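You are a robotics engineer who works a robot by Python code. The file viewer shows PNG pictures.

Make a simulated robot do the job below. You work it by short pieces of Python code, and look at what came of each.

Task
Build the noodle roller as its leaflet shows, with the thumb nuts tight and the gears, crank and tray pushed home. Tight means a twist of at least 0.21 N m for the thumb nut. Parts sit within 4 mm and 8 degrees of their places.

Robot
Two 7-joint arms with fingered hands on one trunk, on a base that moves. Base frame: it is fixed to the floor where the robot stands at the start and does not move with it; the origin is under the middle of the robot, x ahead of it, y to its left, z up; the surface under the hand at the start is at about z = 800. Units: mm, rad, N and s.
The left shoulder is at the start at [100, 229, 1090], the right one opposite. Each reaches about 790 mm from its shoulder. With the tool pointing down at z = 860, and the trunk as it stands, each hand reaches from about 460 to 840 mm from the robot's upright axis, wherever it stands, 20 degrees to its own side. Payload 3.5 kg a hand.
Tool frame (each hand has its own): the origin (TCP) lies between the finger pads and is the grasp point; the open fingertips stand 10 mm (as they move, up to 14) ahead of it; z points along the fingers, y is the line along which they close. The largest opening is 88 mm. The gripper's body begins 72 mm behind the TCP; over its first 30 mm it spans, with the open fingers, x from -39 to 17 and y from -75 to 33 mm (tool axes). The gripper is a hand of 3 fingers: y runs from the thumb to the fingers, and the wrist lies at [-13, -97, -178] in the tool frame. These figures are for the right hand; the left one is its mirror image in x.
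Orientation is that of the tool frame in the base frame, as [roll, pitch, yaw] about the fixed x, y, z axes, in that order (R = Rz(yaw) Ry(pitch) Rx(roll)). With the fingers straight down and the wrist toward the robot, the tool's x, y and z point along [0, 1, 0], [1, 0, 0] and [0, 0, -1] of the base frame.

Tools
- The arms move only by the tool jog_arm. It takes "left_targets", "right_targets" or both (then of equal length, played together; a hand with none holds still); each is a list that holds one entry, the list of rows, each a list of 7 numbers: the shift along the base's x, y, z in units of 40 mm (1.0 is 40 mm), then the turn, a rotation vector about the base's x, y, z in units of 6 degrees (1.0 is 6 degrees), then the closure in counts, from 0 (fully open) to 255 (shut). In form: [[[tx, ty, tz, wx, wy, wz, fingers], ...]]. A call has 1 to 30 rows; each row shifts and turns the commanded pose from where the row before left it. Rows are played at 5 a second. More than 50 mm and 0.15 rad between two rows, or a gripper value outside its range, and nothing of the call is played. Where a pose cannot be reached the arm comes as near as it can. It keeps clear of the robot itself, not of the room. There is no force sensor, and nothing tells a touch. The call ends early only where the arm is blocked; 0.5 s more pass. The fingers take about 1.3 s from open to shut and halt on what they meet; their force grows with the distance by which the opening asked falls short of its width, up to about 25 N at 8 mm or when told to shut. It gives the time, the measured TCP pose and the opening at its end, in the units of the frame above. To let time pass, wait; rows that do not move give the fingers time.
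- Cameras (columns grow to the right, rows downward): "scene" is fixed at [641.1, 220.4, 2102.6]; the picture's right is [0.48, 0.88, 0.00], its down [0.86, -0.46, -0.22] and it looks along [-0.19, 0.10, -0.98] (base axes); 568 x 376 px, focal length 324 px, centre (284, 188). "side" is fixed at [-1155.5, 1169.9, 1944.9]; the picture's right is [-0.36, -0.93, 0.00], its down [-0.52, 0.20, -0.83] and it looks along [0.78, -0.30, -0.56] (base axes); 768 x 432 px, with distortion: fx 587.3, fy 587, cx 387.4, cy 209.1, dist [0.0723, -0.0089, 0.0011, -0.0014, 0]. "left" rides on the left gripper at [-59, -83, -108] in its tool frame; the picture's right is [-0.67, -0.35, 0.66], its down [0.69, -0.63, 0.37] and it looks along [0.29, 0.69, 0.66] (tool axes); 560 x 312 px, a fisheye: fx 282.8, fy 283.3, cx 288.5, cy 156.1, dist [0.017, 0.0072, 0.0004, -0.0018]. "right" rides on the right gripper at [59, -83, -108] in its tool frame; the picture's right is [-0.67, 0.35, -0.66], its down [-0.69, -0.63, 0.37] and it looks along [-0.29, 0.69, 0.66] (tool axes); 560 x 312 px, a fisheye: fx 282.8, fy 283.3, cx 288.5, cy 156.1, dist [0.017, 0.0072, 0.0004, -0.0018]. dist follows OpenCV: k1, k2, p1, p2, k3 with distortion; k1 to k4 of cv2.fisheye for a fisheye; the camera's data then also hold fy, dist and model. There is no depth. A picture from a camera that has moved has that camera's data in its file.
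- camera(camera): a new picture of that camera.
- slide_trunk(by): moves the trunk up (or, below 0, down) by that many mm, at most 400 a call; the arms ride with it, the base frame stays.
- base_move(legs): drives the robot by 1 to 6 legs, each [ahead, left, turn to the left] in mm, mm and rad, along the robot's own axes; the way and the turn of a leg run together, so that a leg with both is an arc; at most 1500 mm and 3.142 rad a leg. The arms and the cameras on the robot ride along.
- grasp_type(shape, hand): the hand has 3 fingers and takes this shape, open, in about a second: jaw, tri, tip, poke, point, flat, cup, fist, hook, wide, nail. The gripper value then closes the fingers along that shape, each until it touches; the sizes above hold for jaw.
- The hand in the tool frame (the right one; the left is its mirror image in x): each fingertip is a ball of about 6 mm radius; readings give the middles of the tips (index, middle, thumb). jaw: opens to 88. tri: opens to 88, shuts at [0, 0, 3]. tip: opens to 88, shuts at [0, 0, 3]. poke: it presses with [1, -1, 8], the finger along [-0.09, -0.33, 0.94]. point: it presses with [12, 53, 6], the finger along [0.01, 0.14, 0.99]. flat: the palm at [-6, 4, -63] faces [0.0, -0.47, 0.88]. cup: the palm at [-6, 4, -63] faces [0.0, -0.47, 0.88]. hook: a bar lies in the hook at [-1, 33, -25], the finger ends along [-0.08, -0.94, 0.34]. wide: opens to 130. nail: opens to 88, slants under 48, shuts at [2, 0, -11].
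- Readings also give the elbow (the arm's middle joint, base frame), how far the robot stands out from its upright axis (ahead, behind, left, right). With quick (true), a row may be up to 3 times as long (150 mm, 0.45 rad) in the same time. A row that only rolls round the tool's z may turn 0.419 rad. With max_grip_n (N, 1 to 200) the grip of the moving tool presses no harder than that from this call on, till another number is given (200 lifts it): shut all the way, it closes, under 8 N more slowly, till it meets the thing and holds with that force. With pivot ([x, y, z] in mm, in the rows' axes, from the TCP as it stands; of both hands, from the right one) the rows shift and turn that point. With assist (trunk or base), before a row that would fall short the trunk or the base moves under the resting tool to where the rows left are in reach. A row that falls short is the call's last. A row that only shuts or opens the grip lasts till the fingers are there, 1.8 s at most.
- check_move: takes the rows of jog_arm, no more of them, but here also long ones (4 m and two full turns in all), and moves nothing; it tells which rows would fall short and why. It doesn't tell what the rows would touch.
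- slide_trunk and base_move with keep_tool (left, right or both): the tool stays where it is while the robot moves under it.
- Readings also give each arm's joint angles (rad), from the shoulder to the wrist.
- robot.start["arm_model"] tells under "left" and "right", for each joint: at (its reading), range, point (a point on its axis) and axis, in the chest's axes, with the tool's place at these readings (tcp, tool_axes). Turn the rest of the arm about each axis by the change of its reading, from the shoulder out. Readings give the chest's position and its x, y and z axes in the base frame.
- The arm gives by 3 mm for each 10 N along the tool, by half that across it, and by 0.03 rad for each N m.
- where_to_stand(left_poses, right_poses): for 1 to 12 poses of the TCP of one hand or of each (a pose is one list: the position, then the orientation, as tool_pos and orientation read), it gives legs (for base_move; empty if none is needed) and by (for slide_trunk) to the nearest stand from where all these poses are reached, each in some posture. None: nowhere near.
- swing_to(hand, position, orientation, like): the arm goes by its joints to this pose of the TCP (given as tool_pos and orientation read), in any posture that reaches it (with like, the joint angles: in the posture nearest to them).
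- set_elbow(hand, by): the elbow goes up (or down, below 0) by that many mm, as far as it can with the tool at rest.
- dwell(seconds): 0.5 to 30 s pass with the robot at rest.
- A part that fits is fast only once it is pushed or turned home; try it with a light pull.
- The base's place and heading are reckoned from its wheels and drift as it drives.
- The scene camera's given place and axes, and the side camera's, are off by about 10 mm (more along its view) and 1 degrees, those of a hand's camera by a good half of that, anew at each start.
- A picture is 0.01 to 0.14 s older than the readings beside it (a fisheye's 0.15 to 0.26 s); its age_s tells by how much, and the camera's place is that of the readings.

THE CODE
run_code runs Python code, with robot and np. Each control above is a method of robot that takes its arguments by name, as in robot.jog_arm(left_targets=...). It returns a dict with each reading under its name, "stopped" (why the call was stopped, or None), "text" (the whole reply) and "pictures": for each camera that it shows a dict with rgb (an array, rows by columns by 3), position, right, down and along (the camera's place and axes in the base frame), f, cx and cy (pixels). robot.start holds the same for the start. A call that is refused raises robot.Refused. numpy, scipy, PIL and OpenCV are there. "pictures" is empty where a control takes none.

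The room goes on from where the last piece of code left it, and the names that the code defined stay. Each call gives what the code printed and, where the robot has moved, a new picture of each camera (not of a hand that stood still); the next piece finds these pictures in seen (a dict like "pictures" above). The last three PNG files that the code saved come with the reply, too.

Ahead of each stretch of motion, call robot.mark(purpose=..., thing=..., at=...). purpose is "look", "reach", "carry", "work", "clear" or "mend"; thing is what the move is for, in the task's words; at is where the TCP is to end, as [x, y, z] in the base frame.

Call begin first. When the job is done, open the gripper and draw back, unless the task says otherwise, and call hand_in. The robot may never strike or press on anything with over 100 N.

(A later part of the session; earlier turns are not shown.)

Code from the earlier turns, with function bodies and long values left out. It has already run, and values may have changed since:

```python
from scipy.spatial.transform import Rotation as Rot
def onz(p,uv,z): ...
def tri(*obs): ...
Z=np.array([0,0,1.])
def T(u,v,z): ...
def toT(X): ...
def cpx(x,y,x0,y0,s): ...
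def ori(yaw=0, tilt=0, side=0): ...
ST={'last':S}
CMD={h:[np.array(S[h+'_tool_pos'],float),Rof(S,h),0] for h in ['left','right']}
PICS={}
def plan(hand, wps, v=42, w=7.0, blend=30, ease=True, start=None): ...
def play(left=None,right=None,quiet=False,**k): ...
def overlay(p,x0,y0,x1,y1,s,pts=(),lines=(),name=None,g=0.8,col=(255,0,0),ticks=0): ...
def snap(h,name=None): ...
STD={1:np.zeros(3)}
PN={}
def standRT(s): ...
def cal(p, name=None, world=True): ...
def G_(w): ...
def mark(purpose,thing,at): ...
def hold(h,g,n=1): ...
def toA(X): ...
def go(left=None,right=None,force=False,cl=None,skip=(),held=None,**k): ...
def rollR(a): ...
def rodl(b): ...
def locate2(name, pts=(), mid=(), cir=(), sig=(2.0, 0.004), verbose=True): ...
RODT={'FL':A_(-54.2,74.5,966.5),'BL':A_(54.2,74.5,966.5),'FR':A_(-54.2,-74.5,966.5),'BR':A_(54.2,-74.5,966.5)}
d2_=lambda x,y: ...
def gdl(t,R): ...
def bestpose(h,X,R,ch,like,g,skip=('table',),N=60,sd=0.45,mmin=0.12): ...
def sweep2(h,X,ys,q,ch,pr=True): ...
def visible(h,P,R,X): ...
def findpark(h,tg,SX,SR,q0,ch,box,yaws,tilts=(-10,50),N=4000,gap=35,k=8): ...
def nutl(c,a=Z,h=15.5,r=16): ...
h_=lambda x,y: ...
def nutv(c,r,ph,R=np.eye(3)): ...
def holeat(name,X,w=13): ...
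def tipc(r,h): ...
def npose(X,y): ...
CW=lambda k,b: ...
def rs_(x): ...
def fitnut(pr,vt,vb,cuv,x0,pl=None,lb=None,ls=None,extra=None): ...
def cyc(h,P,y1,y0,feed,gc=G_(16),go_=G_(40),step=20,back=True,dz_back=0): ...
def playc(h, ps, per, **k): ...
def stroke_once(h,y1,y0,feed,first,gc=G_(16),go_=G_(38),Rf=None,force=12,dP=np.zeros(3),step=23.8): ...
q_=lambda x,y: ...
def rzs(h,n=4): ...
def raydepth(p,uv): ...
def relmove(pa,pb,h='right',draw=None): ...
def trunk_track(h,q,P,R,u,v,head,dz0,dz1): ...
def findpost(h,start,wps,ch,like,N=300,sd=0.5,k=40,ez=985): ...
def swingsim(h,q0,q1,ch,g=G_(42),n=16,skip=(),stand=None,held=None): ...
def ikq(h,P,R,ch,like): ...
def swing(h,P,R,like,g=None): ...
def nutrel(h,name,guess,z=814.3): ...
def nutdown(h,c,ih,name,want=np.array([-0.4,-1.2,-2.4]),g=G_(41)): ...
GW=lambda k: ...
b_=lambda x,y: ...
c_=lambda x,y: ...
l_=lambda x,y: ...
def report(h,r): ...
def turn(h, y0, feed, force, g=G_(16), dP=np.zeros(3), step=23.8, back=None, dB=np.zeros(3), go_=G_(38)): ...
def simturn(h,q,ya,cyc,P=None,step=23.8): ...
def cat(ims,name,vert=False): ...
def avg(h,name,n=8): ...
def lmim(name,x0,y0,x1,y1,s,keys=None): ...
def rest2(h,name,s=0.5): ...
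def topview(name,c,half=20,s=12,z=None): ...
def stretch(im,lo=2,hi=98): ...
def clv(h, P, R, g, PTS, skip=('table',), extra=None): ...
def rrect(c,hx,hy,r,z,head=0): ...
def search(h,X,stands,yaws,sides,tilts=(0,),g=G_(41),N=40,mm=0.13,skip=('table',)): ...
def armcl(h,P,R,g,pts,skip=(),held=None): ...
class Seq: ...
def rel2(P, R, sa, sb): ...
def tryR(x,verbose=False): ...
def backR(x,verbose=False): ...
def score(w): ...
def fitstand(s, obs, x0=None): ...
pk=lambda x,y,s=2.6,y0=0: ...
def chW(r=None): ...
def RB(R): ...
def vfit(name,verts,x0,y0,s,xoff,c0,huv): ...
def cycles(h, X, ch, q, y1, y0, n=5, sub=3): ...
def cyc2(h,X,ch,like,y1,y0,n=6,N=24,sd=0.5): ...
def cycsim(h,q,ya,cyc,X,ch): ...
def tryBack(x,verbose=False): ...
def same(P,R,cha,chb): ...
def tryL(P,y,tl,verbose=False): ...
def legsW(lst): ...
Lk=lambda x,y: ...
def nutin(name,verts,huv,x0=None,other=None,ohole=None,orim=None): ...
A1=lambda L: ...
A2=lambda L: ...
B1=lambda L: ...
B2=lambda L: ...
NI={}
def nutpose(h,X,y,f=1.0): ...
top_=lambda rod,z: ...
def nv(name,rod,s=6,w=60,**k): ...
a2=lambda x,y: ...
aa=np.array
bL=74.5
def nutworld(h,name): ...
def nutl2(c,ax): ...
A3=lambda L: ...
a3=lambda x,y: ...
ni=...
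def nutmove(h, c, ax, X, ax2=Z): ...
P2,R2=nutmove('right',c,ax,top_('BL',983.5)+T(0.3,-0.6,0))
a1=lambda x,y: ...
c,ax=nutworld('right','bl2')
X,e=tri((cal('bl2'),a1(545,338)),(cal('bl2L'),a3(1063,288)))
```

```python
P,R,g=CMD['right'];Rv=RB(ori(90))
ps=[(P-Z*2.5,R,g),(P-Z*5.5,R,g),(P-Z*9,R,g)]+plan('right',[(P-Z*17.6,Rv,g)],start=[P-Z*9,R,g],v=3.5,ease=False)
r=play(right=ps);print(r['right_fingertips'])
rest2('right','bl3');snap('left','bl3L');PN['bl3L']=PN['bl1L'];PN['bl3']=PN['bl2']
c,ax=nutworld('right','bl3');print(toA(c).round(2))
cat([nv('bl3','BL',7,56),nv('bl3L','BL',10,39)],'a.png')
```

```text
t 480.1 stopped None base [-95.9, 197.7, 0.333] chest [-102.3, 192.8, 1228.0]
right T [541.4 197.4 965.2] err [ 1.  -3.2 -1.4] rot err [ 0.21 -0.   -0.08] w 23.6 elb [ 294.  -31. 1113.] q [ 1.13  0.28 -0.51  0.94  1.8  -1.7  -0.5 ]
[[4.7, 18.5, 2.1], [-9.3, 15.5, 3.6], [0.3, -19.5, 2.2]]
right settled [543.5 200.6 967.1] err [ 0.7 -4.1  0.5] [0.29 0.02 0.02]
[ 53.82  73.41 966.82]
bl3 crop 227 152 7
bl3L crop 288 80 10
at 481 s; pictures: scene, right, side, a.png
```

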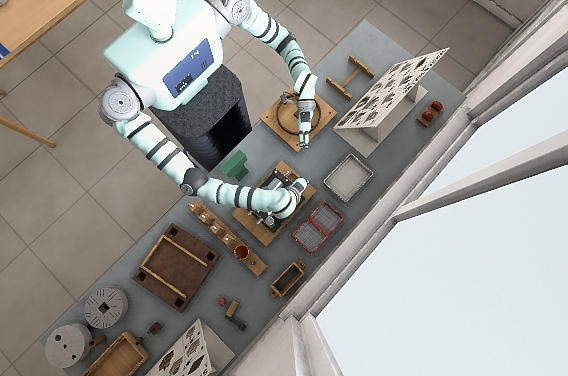

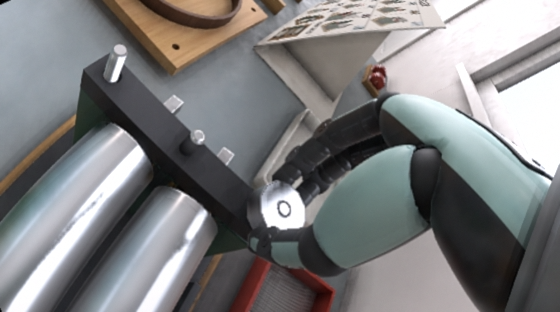

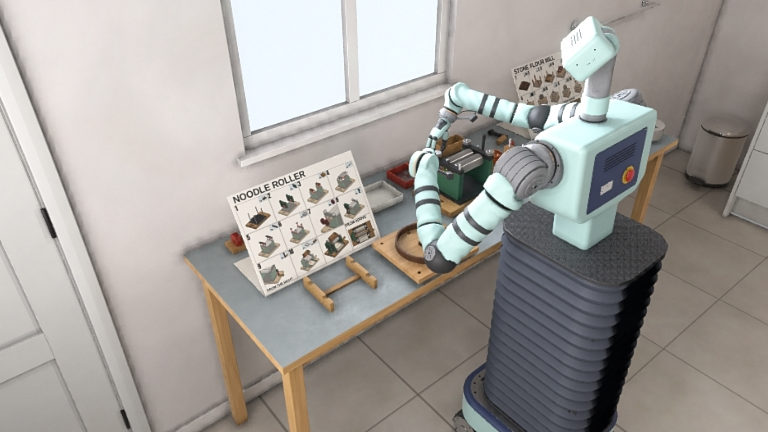

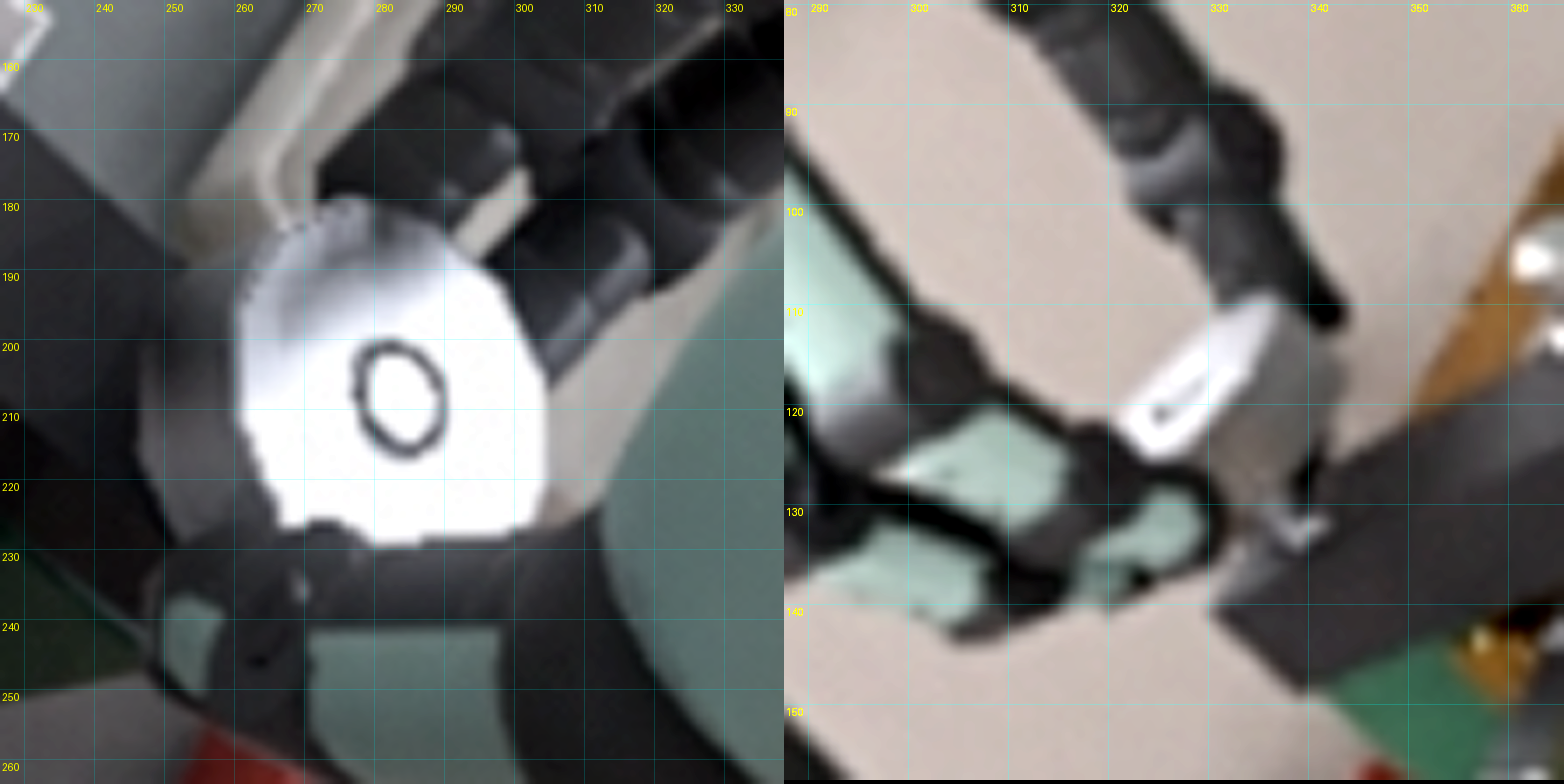

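```python
mark('work','thumb nut',CMD['right'][0]-Z*8);ST['yaw']=90-np.degrees(STD[5][2])
print(toT(CMD['right'][0]).round(1))
d,r=turn('right',-48,1.3,10,g=255,dP=T(1.0,-2.4,0),step=20);tot=138
rest2('right','bl4');snap('left','bl4L');PN['bl4L']=PN['bl1L']
cat([nv('bl4','BL',7,56),nv('bl4L','BL',10,39)],'a.png')
```

```text
[540.4 200.6 966.6]
t 482.7 err [ 0.1 -3.2  0.6] rz -0.14 w 23.5 tips x [ 4.8 -9.   1.3] (array([ 1. , -1.4]), 18.9) q [ 1.08 -0.04 -0.54  1.09  0.81 -2.42  2.4 ] None
right settled [543.8 199.8 965.7] err [-0.1 -2.5  0.4] [-0.09 -0.03 -0.12]
bl4 crop 221 146 7
bl4L crop 288 80 10
at 483 s; pictures: scene, right, side, a.png
```

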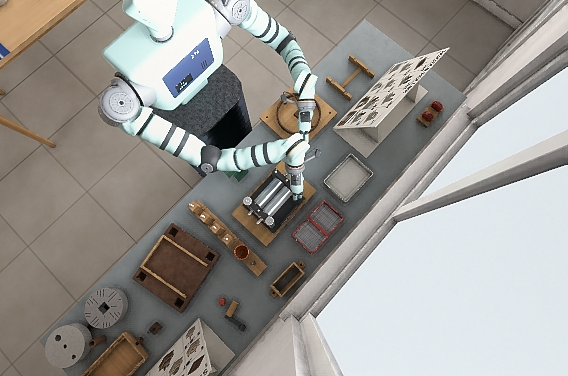

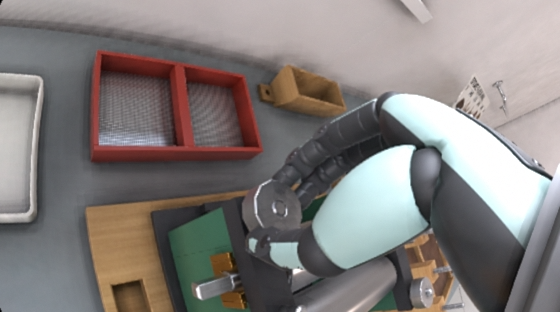

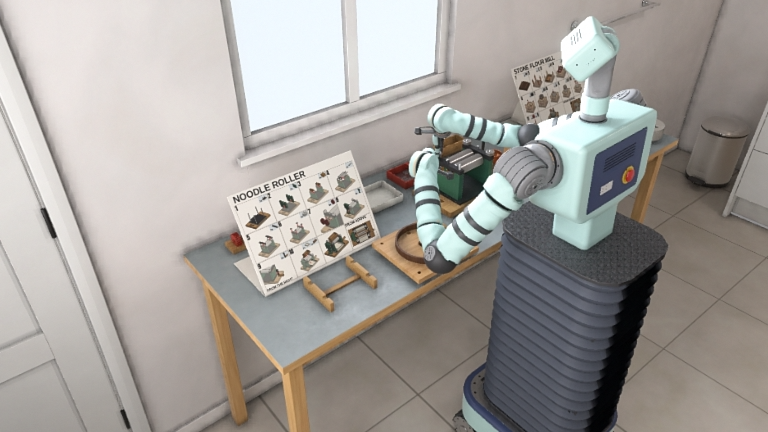

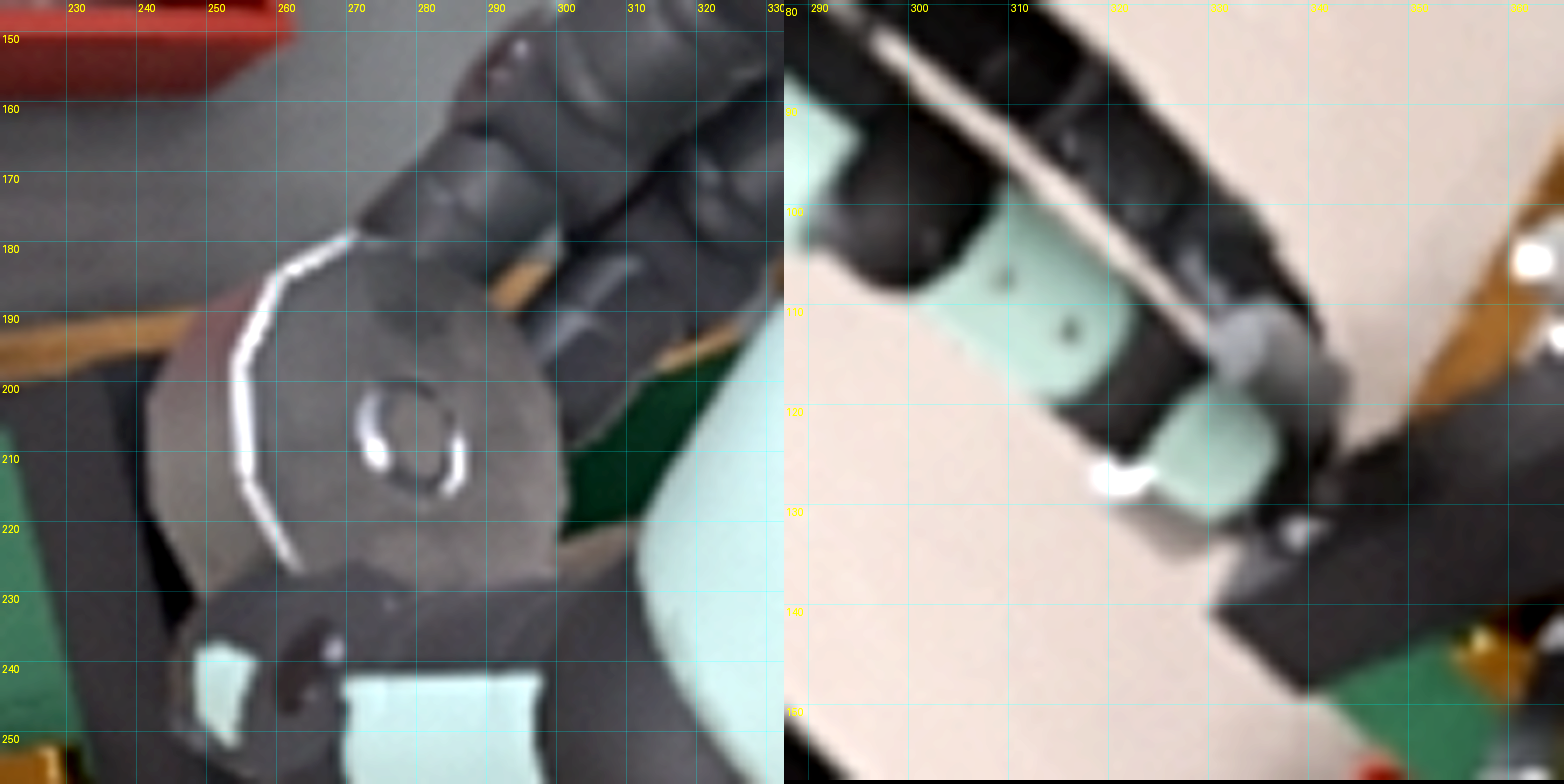

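```python
for k in range(4):
    d,r=turn('right',-50,0.7,12,back=105,dB=T(0.7,1.2,-1.2) if k==0 else np.zeros(3));tot+=155;print(tot,'d',round(d,1))
    if d>3 or r['stopped']: break
rest2('right','bl5');snap('left','bl5L');PN['bl5L']=PN['bl1L']
cat([nv('bl5','BL',7,56),nv('bl5L','BL',10,39)],'a.png')
```

```text
t 488.5 err [ 0.9 -1.2 -0.1] rz -0.09 w 23.6 tips x [ 5.3 -8.7 -1.7] (array([0.2, 0.4]), 18.9) q [ 1.12 -0.02 -0.6   1.06  0.9  -2.43  2.49] None
293 d 2.0
t 493.9 err [ 1.1 -2.7 -1. ] rz 0.09 w 25.2 tips x [ 5.1 -8.1 -0.7] (array([-2. ,  0.2]), 18.1) q [ 1.14  0.03 -0.7   1.06  1.01 -2.41  2.54] None
448 d 1.2
t 499.2 err [-1.6 -4.4 -1.7] rz 0.20 w 23.5 tips x [  5.9 -10.1  -0.7] (array([1.3, 0.3]), 18.2) q [ 1.18  0.07 -0.79  1.06  1.12 -2.4   2.6 ] None
603 d 0.6
t 504.7 err [-0.1 -4.1 -0.2] rz 0.20 w 23.5 tips x [ 6.1 -9.1 -2.9] (array([-0.7, -0.3]), 17.8) q [ 1.23  0.12 -0.9   1.06  1.22 -2.36  2.64] None
758 d 3.4
right settled [543.6 199.3 960.8] err [-1.  -4.2 -0.5] [-0.17 -0.19  0.29]
bl5 crop 227 144 7
bl5L crop 288 81 10
at 505 s; pictures: scene, right, side, a.png
```

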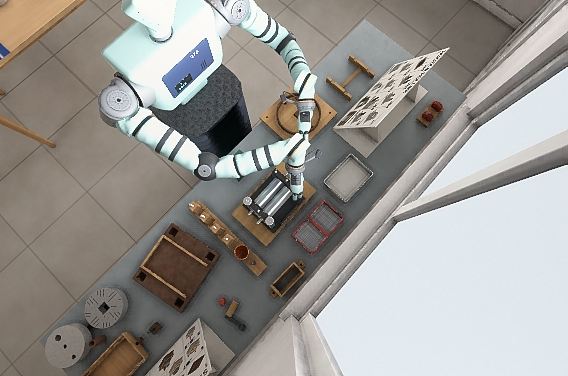

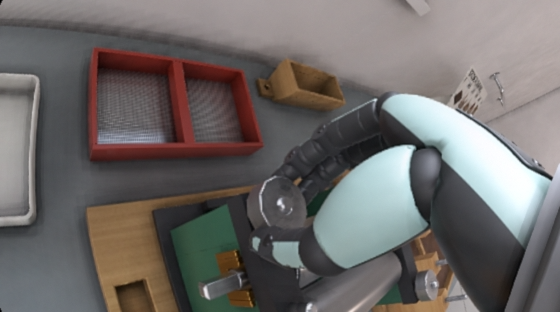

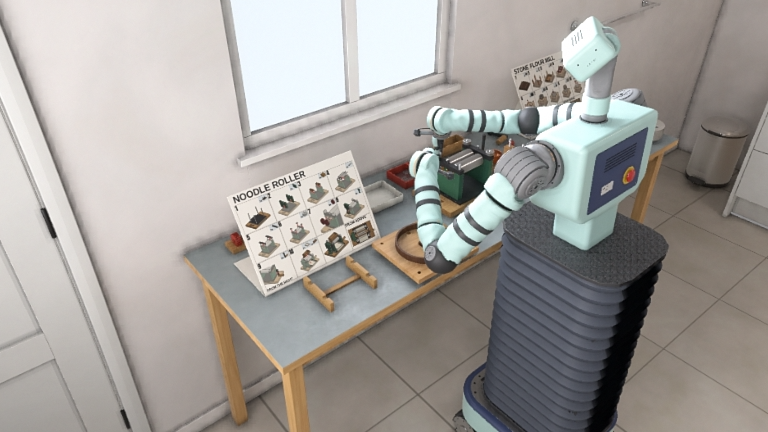

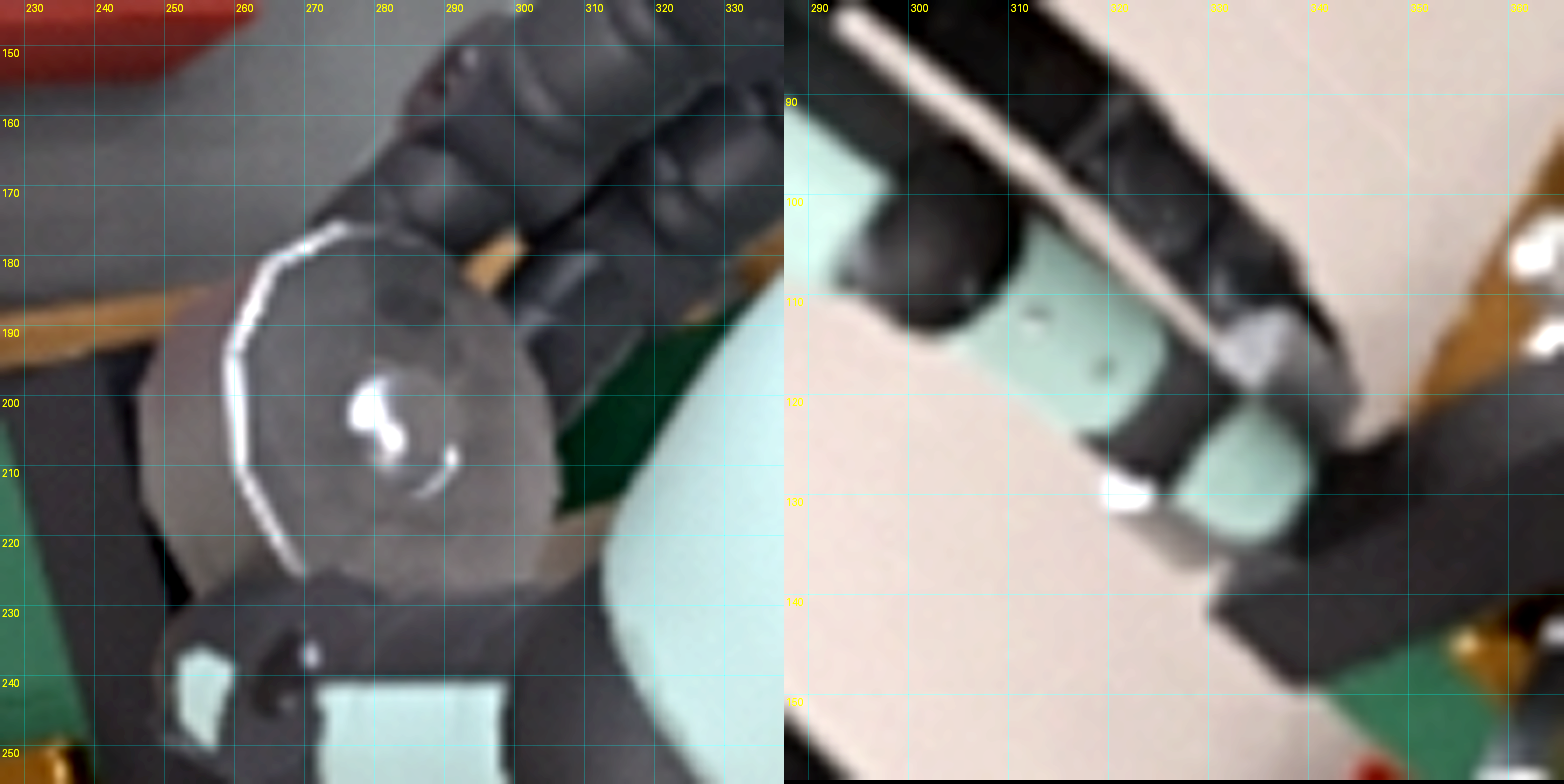

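```python
for k in range(5):
    d,r=turn('right',-50,0.45,12,back=105,dB=T(0,-0.6,0) if k==0 else np.zeros(3));tot+=155;print(tot,'d',round(d,1))
    if d>4.5 or r['stopped']: break
rest2('right','bl6');snap('left','bl6L');PN['bl6L']=PN['bl1L']
cat([nv('bl6','BL',7,56),nv('bl6L','BL',10,39)],'a.png')
```

```text
t 510.7 err [ 1.9 -1.9 -0.8] rz -0.14 w 20.9 tips x [ 5.1 -9.3  0.7] (array([ 0.6, -0.5]), 18.5) q [ 1.28  0.15 -1.    1.07  1.32 -2.33  2.68] None
913 d -0.8
t 516.1 err [-0.3 -2.6 -0.9] rz -0.37 w 22.7 tips x [ 5.7 -8.8 -0.1] (array([1.9, 0.5]), 18.1) q [ 1.33  0.18 -1.1   1.06  1.4  -2.26  2.7 ] None
1068 d 0.5
t 521.5 err [ 0.  -2.6 -0.8] rz -0.26 w 23.9 tips x [ 5.6 -9.2  0.3] (array([-1. ,  0.5]), 18.2) q [ 1.38  0.2  -1.2   1.06  1.47 -2.21  2.71] None
1223 d -0.1
t 526.8 err [-0.1 -0.4 -2. ] rz -0.14 w 25.9 tips x [ 5.6 -9.2 -0.2] (array([-1. , -0.4]), 19.1) q [ 1.43  0.23 -1.3   1.07  1.53 -2.13  2.72] None
1378 d 0.4
t 532.4 err [ 0.1 -2.3 -1.1] rz -0.09 w 25.3 tips x [ 4.2 -9.2  0. ] (array([-1.5,  0.4]), 18.1) q [ 1.48  0.24 -1.38  1.07  1.59 -2.08  2.72] None
1533 d -0.5
right settled [544.5 200.4 957.5] err [-0.1 -2.5 -1.6] [-0.34  0.08 -0.02]
bl6 crop 233 143 7
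bl6L crop 290 80 10
at 533 s; pictures: scene, right, side, a.png
```

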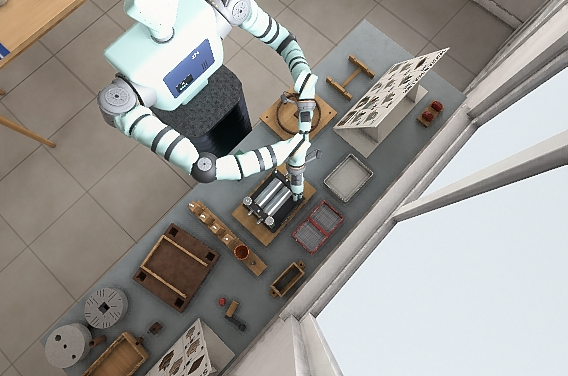

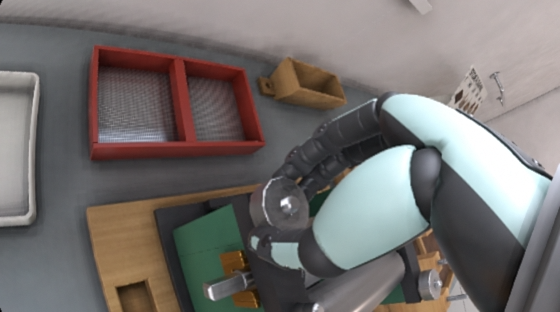

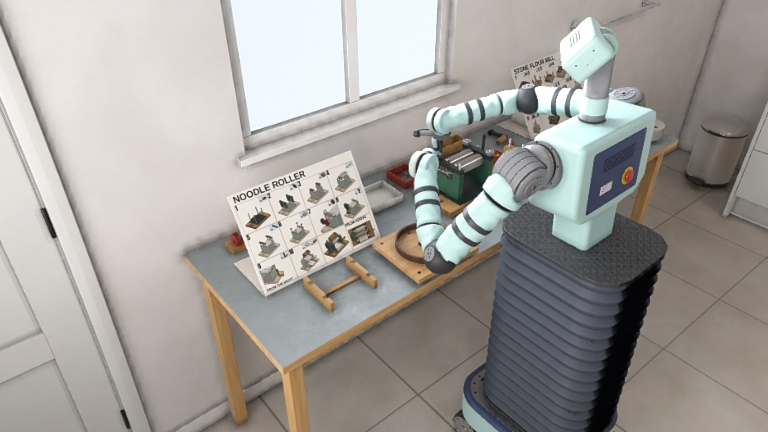

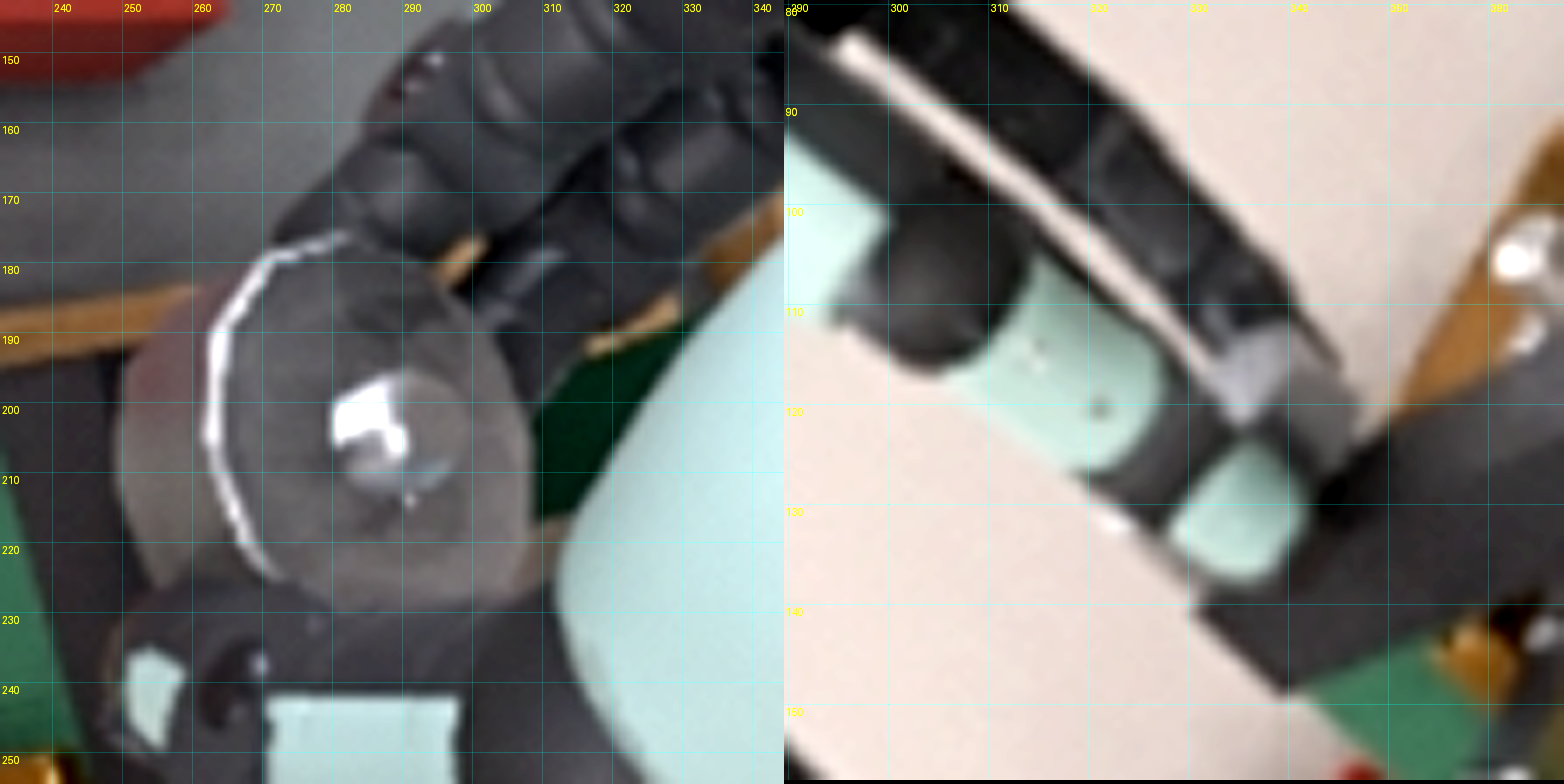

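```python
d,r=turn('right',-5,0,15,back=105,step=19);print(d);snap('right','bl7')
if d<4.5: d,r=turn('right',-50,0,15,step=12);print(d)
snap('right','bl8')
cBL=top_('BL',961.2)+T(-2,-1,1.5)
cat([stretch(topview(n,cBL,s=13)) for n in('bl6','bl7','bl8')],'a.png')
```

```text
t 538.0 err [-0.1 -4.8 -2. ] rz 0.06 w 20.5 tips x [ 6.4 -9.1 -4.9] (array([0.3, 1. ]), 15.4) q [ 1.43  0.51 -1.43  1.44  1.22 -1.49  1.92] None
5.550000000000001
at 538 s; pictures: scene, right, left, side, a.png
```

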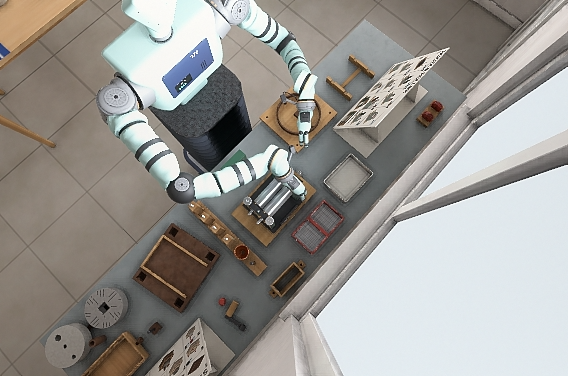

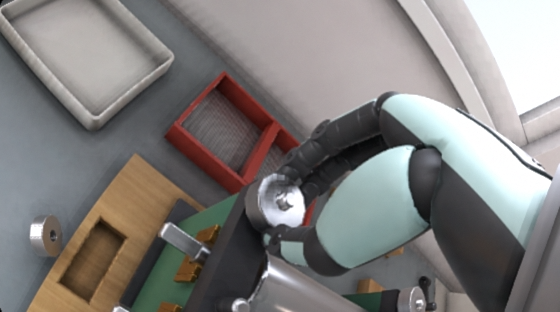

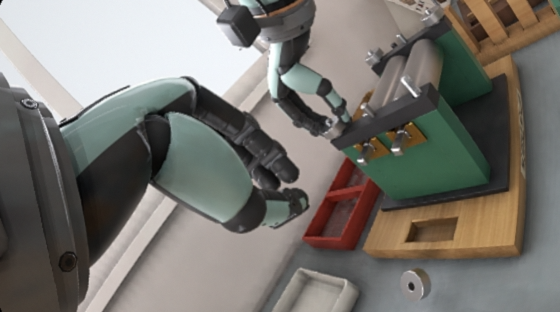

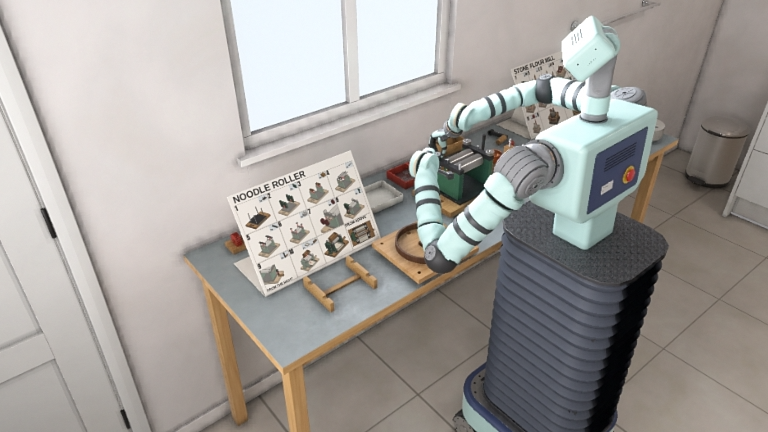

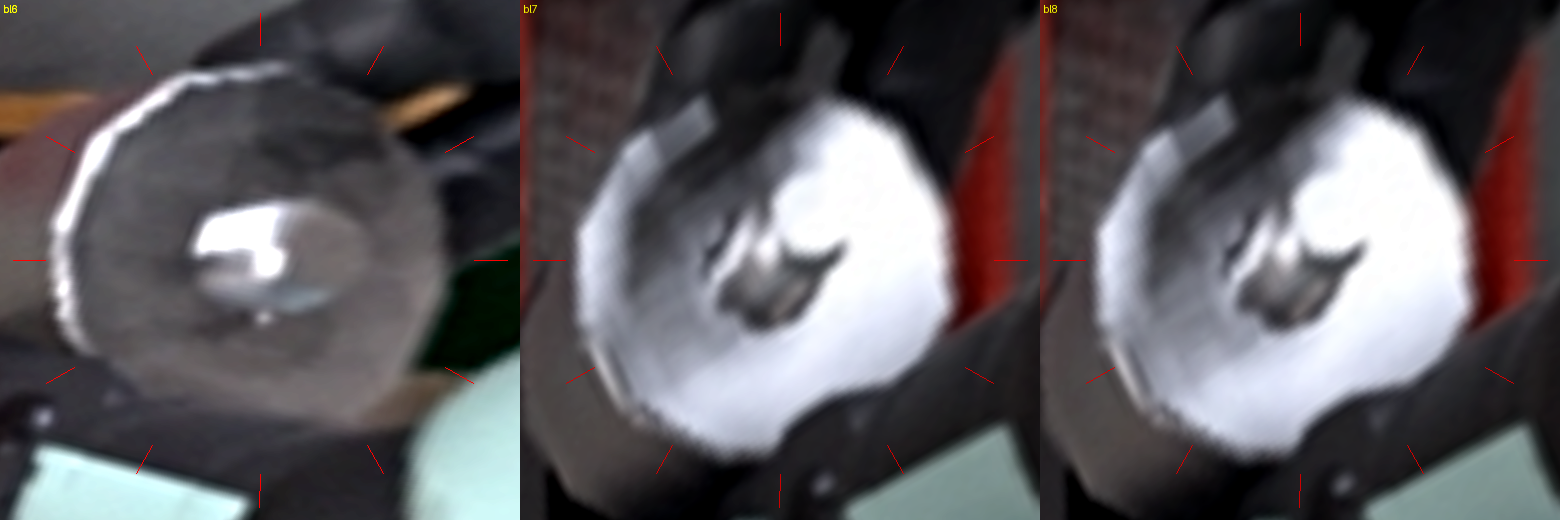

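```python
snap('left','dr1L');snap('right','dr1R')
cat([overlay(cal(n),230,140,340,250,3) for n in('bl3L','bl4L','bl5L','bl6L','dr1L')],'a.png')
cat([overlay(cal('dr1L'),370,230,470,312,8,ticks=10),overlay(cal('dr1R'),0,190,100,280,8,ticks=10)],'b.png')
for n in('bl3L','bl5L','bl6L','dr1L'): print(n,PICS[n]['r']['time_s'],PICS[n]['r']['left_fingertips'],PICS[n]['r']['left_width'])
```

```text
bl3L 480.6 [[-5.8, 15.0, 4.3], [9.2, 15.4, 2.8], [0.0, -21.2, 1.2]] 22.0
bl5L 505.2 [[-5.4, 13.8, 4.2], [8.5, 15.5, 3.0], [0.0, -21.0, 2.9]] 19.9
bl6L 532.9 [[-5.4, 13.8, 4.2], [8.8, 17.4, 4.3], [0.7, -19.3, 3.3]] 19.2
dr1L 538.0 [[-4.7, 7.6, 1.5], [9.6, 12.9, 3.5], [-1.1, -11.2, 1.1]] 16.1
at 538 s; pictures: a.png, b.png
```

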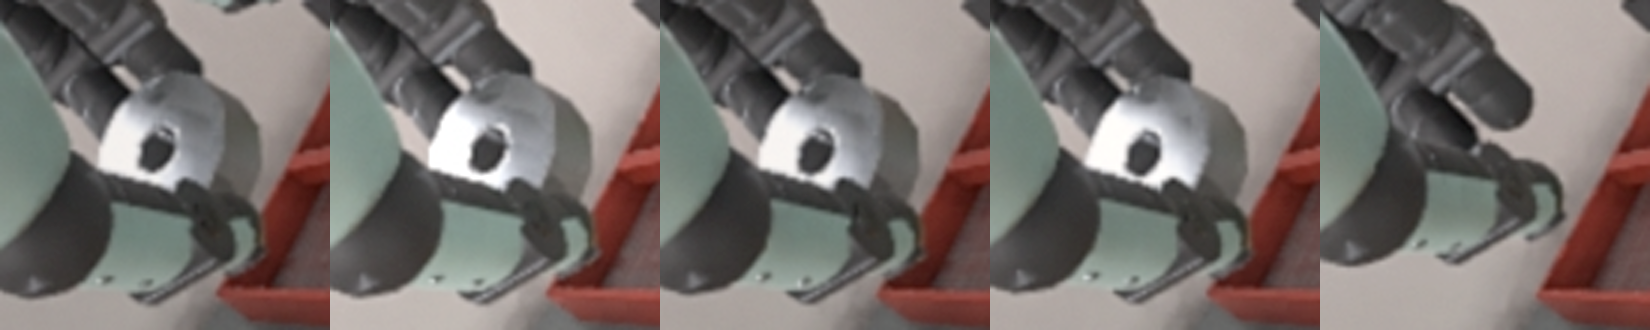

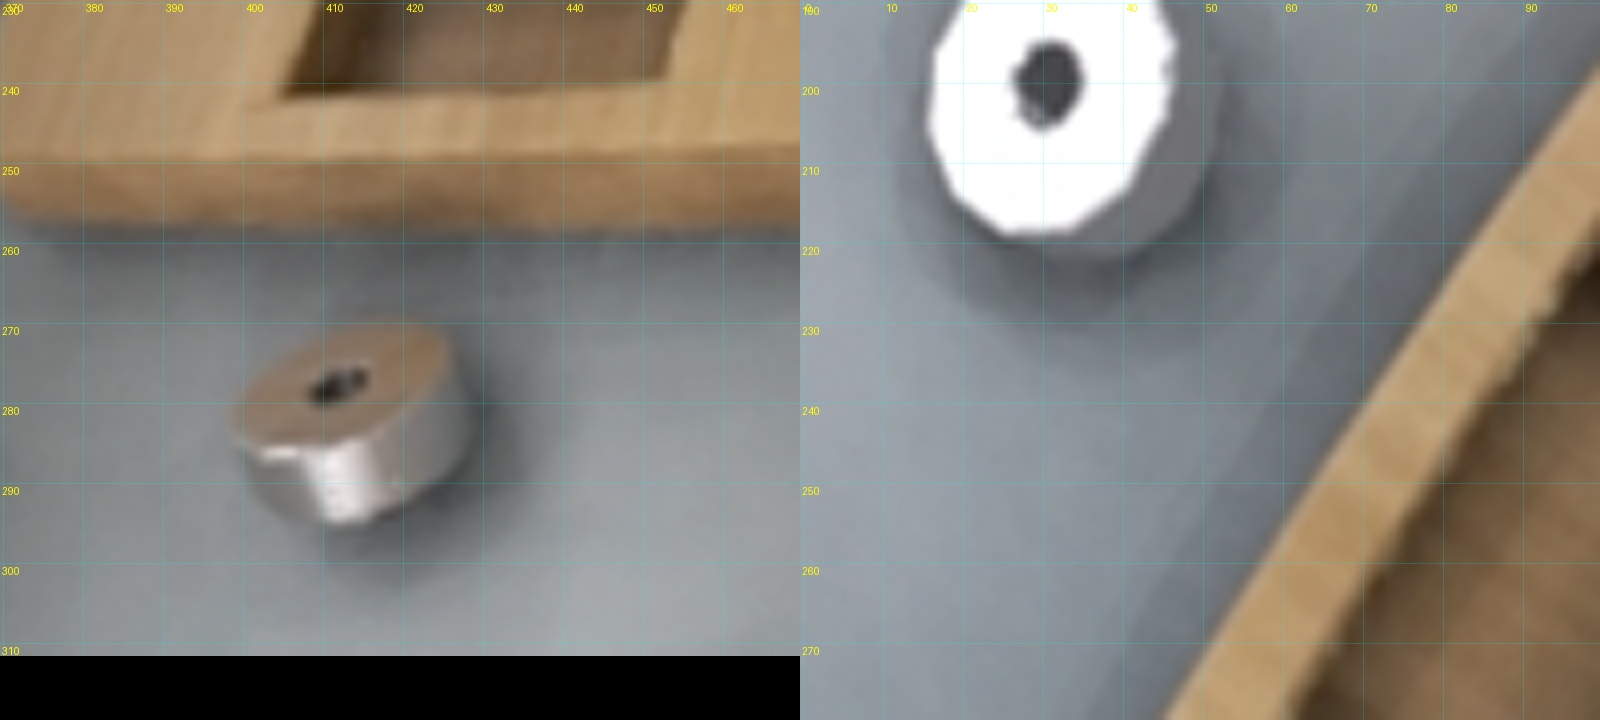

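```python
r=rest2('right','dr2R',1.0);snap('left','dr2L');report('right',r);print(r['left_fingertips'])
cat([overlay(cal('dr2L'),360,220,470,312,7,ticks=10),overlay(cal('dr2R'),0,150,110,260,7,ticks=10)],'b.png')
```

```text
right settled [544.9 197.  957.5] err [ 0.4 -5.9 -1.6] [-0.1  -0.51  0.14]
t 539.5 err [-0.  -5.3 -1.5] rz 0.18 w 20.0 tips x [ 6.  -9.3 -3.1] (array([-1.3,  1.6]), 15.2) q [ 1.43  0.51 -1.42  1.44  1.23 -1.49  1.92] None
[[-6.5, 1.7, 2.8], [9.0, 0.1, 2.7], [1.7, -3.1, 2.7]]
at 540 s; pictures: scene, left, side, b.png
```

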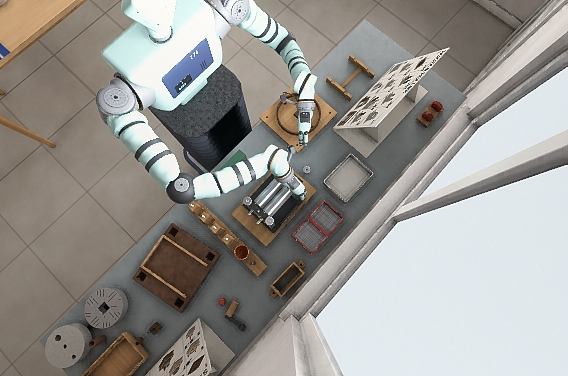

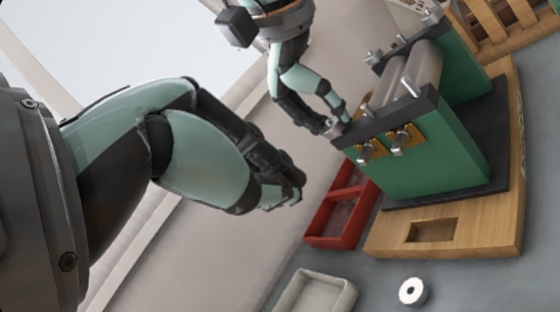

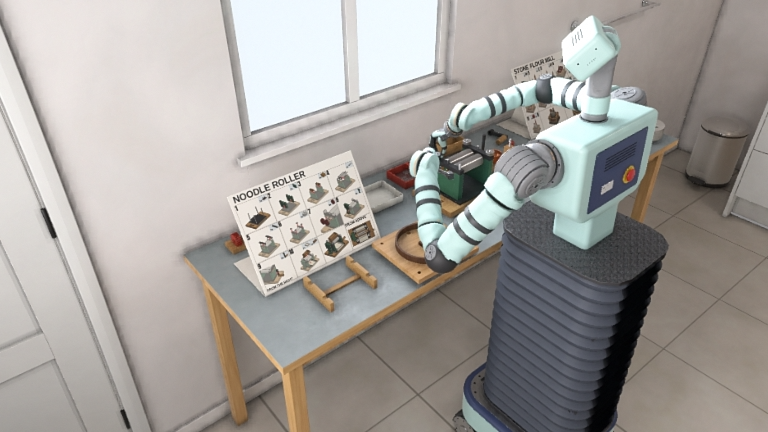

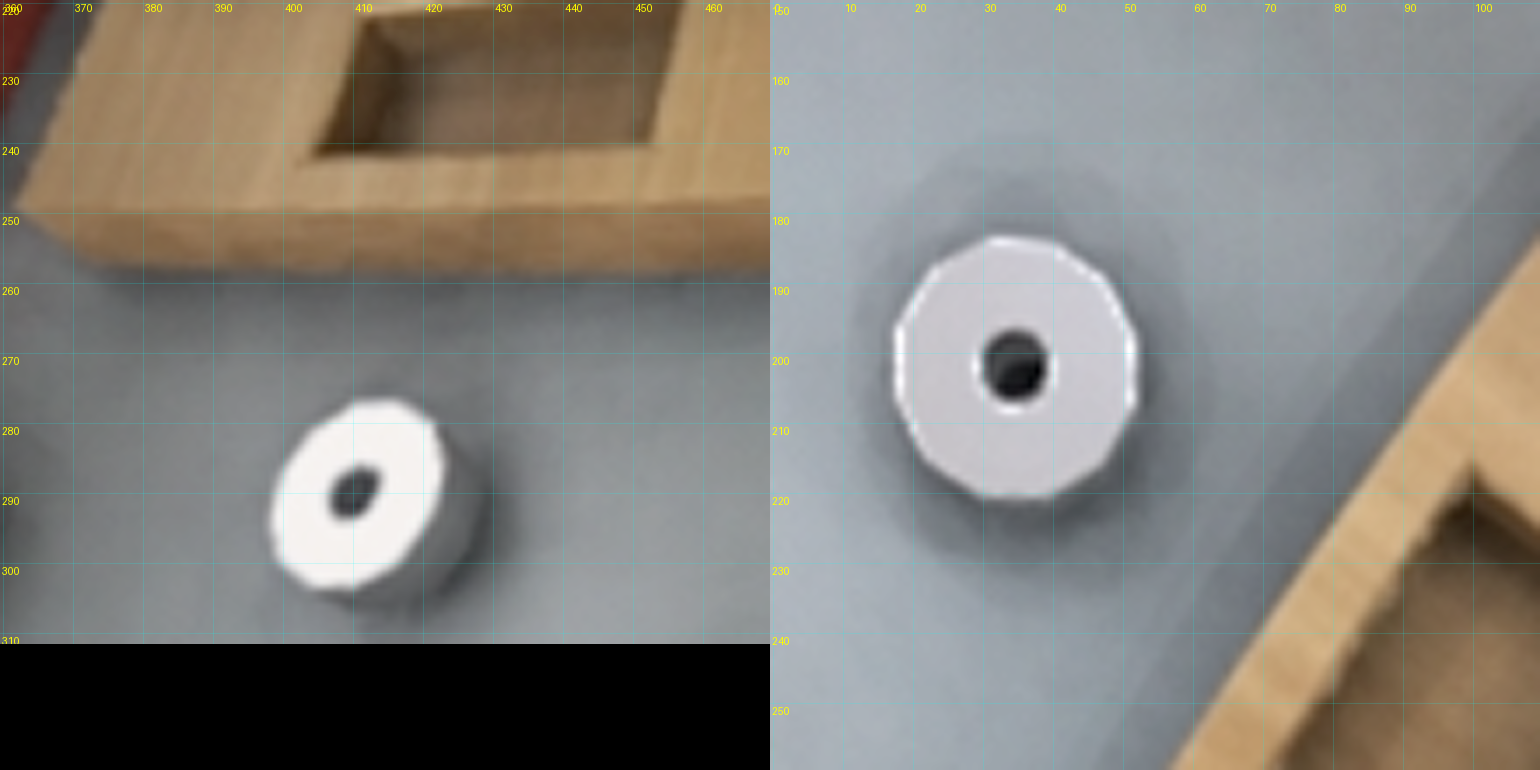

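```python
def hardtwist(h,yend,tag,dP=np.zeros(3),n=(8,8,8,7,5)):
    P=CMD[h][0].copy();ya=ST['yaw'];go_=G_(40);yb=yend+sum(n);nb=max(2,int(np.ceil(abs(yb-ya)/23)))
    ps=[(P,ori(ya),go_)]+[(P+dP*k/nb,ori(y),go_) for k,y in enumerate(np.linspace(ya,yb,nb+1)) if k];P=P+dP
    ps+=[(P,ori(yb),255)]+[(P,ori(yb-y),255) for y in np.cumsum(n)]
    r=play(**{h:ps},quiet=True,max_grip_n=200);ST['yaw']=yend;print('d',report(h,r),r[h+'_fingertips'])
    snap(h,tag+'1')
    r=play(**{h:hold(h,go_)},quiet=True,max_grip_n=12);report(h,r)
    snap(h,tag+'2');avg(h,tag+'2',5);relmove(PICS[tag+'2'],PICS[tag+'1'],h)
mark('work','thumb nut',CMD['right'][0])
hardtwist('right',-5,'blt',dP=T(0,0,0.9))
cat([stretch(topview(n,cBL,s=13)) for n in('dr2R','blt1','blt2')],'a.png')
X,e=tri((cal('dr2L'),aa([410.3,289.9])),(cal('dr2R'),aa([34.6,201.8])));print(toT(X).round(1),e,toT(onz(cal('dr2L'),aa([410.3,289.9]),815.3)).round(1))
```

```text
t 543.9 err [-1.  -2.9 -1. ] rz 0.35 w 19.8 tips x [ 7.  -9.5 -6.6] (array([ 0.2, -0.2]), 17.9) q [ 1.43  0.51 -1.42  1.45  1.23 -1.49  1.92] None
d 7.35 [[7.0, 16.4, 2.7], [-9.5, 14.9, 1.6], [-6.6, -16.8, 0.8]]
t 545.2 err [-0.1 -2.9 -2.4] rz 0.24 w 40.3 tips x [ 6.1 -9.  -1.2] (array([-0.8, -0.1]), 26.6) q [ 1.43  0.51 -1.42  1.45  1.23 -1.49  1.92] None
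n 96 med res 0.20 dP [-0.53  0.69  0.14] drot [0.38 0.2  1.41] sd 0.024
[497.2 317.4 813.9] [0.2, 0.2] [496.  317.7 815.3]
at 545 s; pictures: scene, right, side, a.png
```

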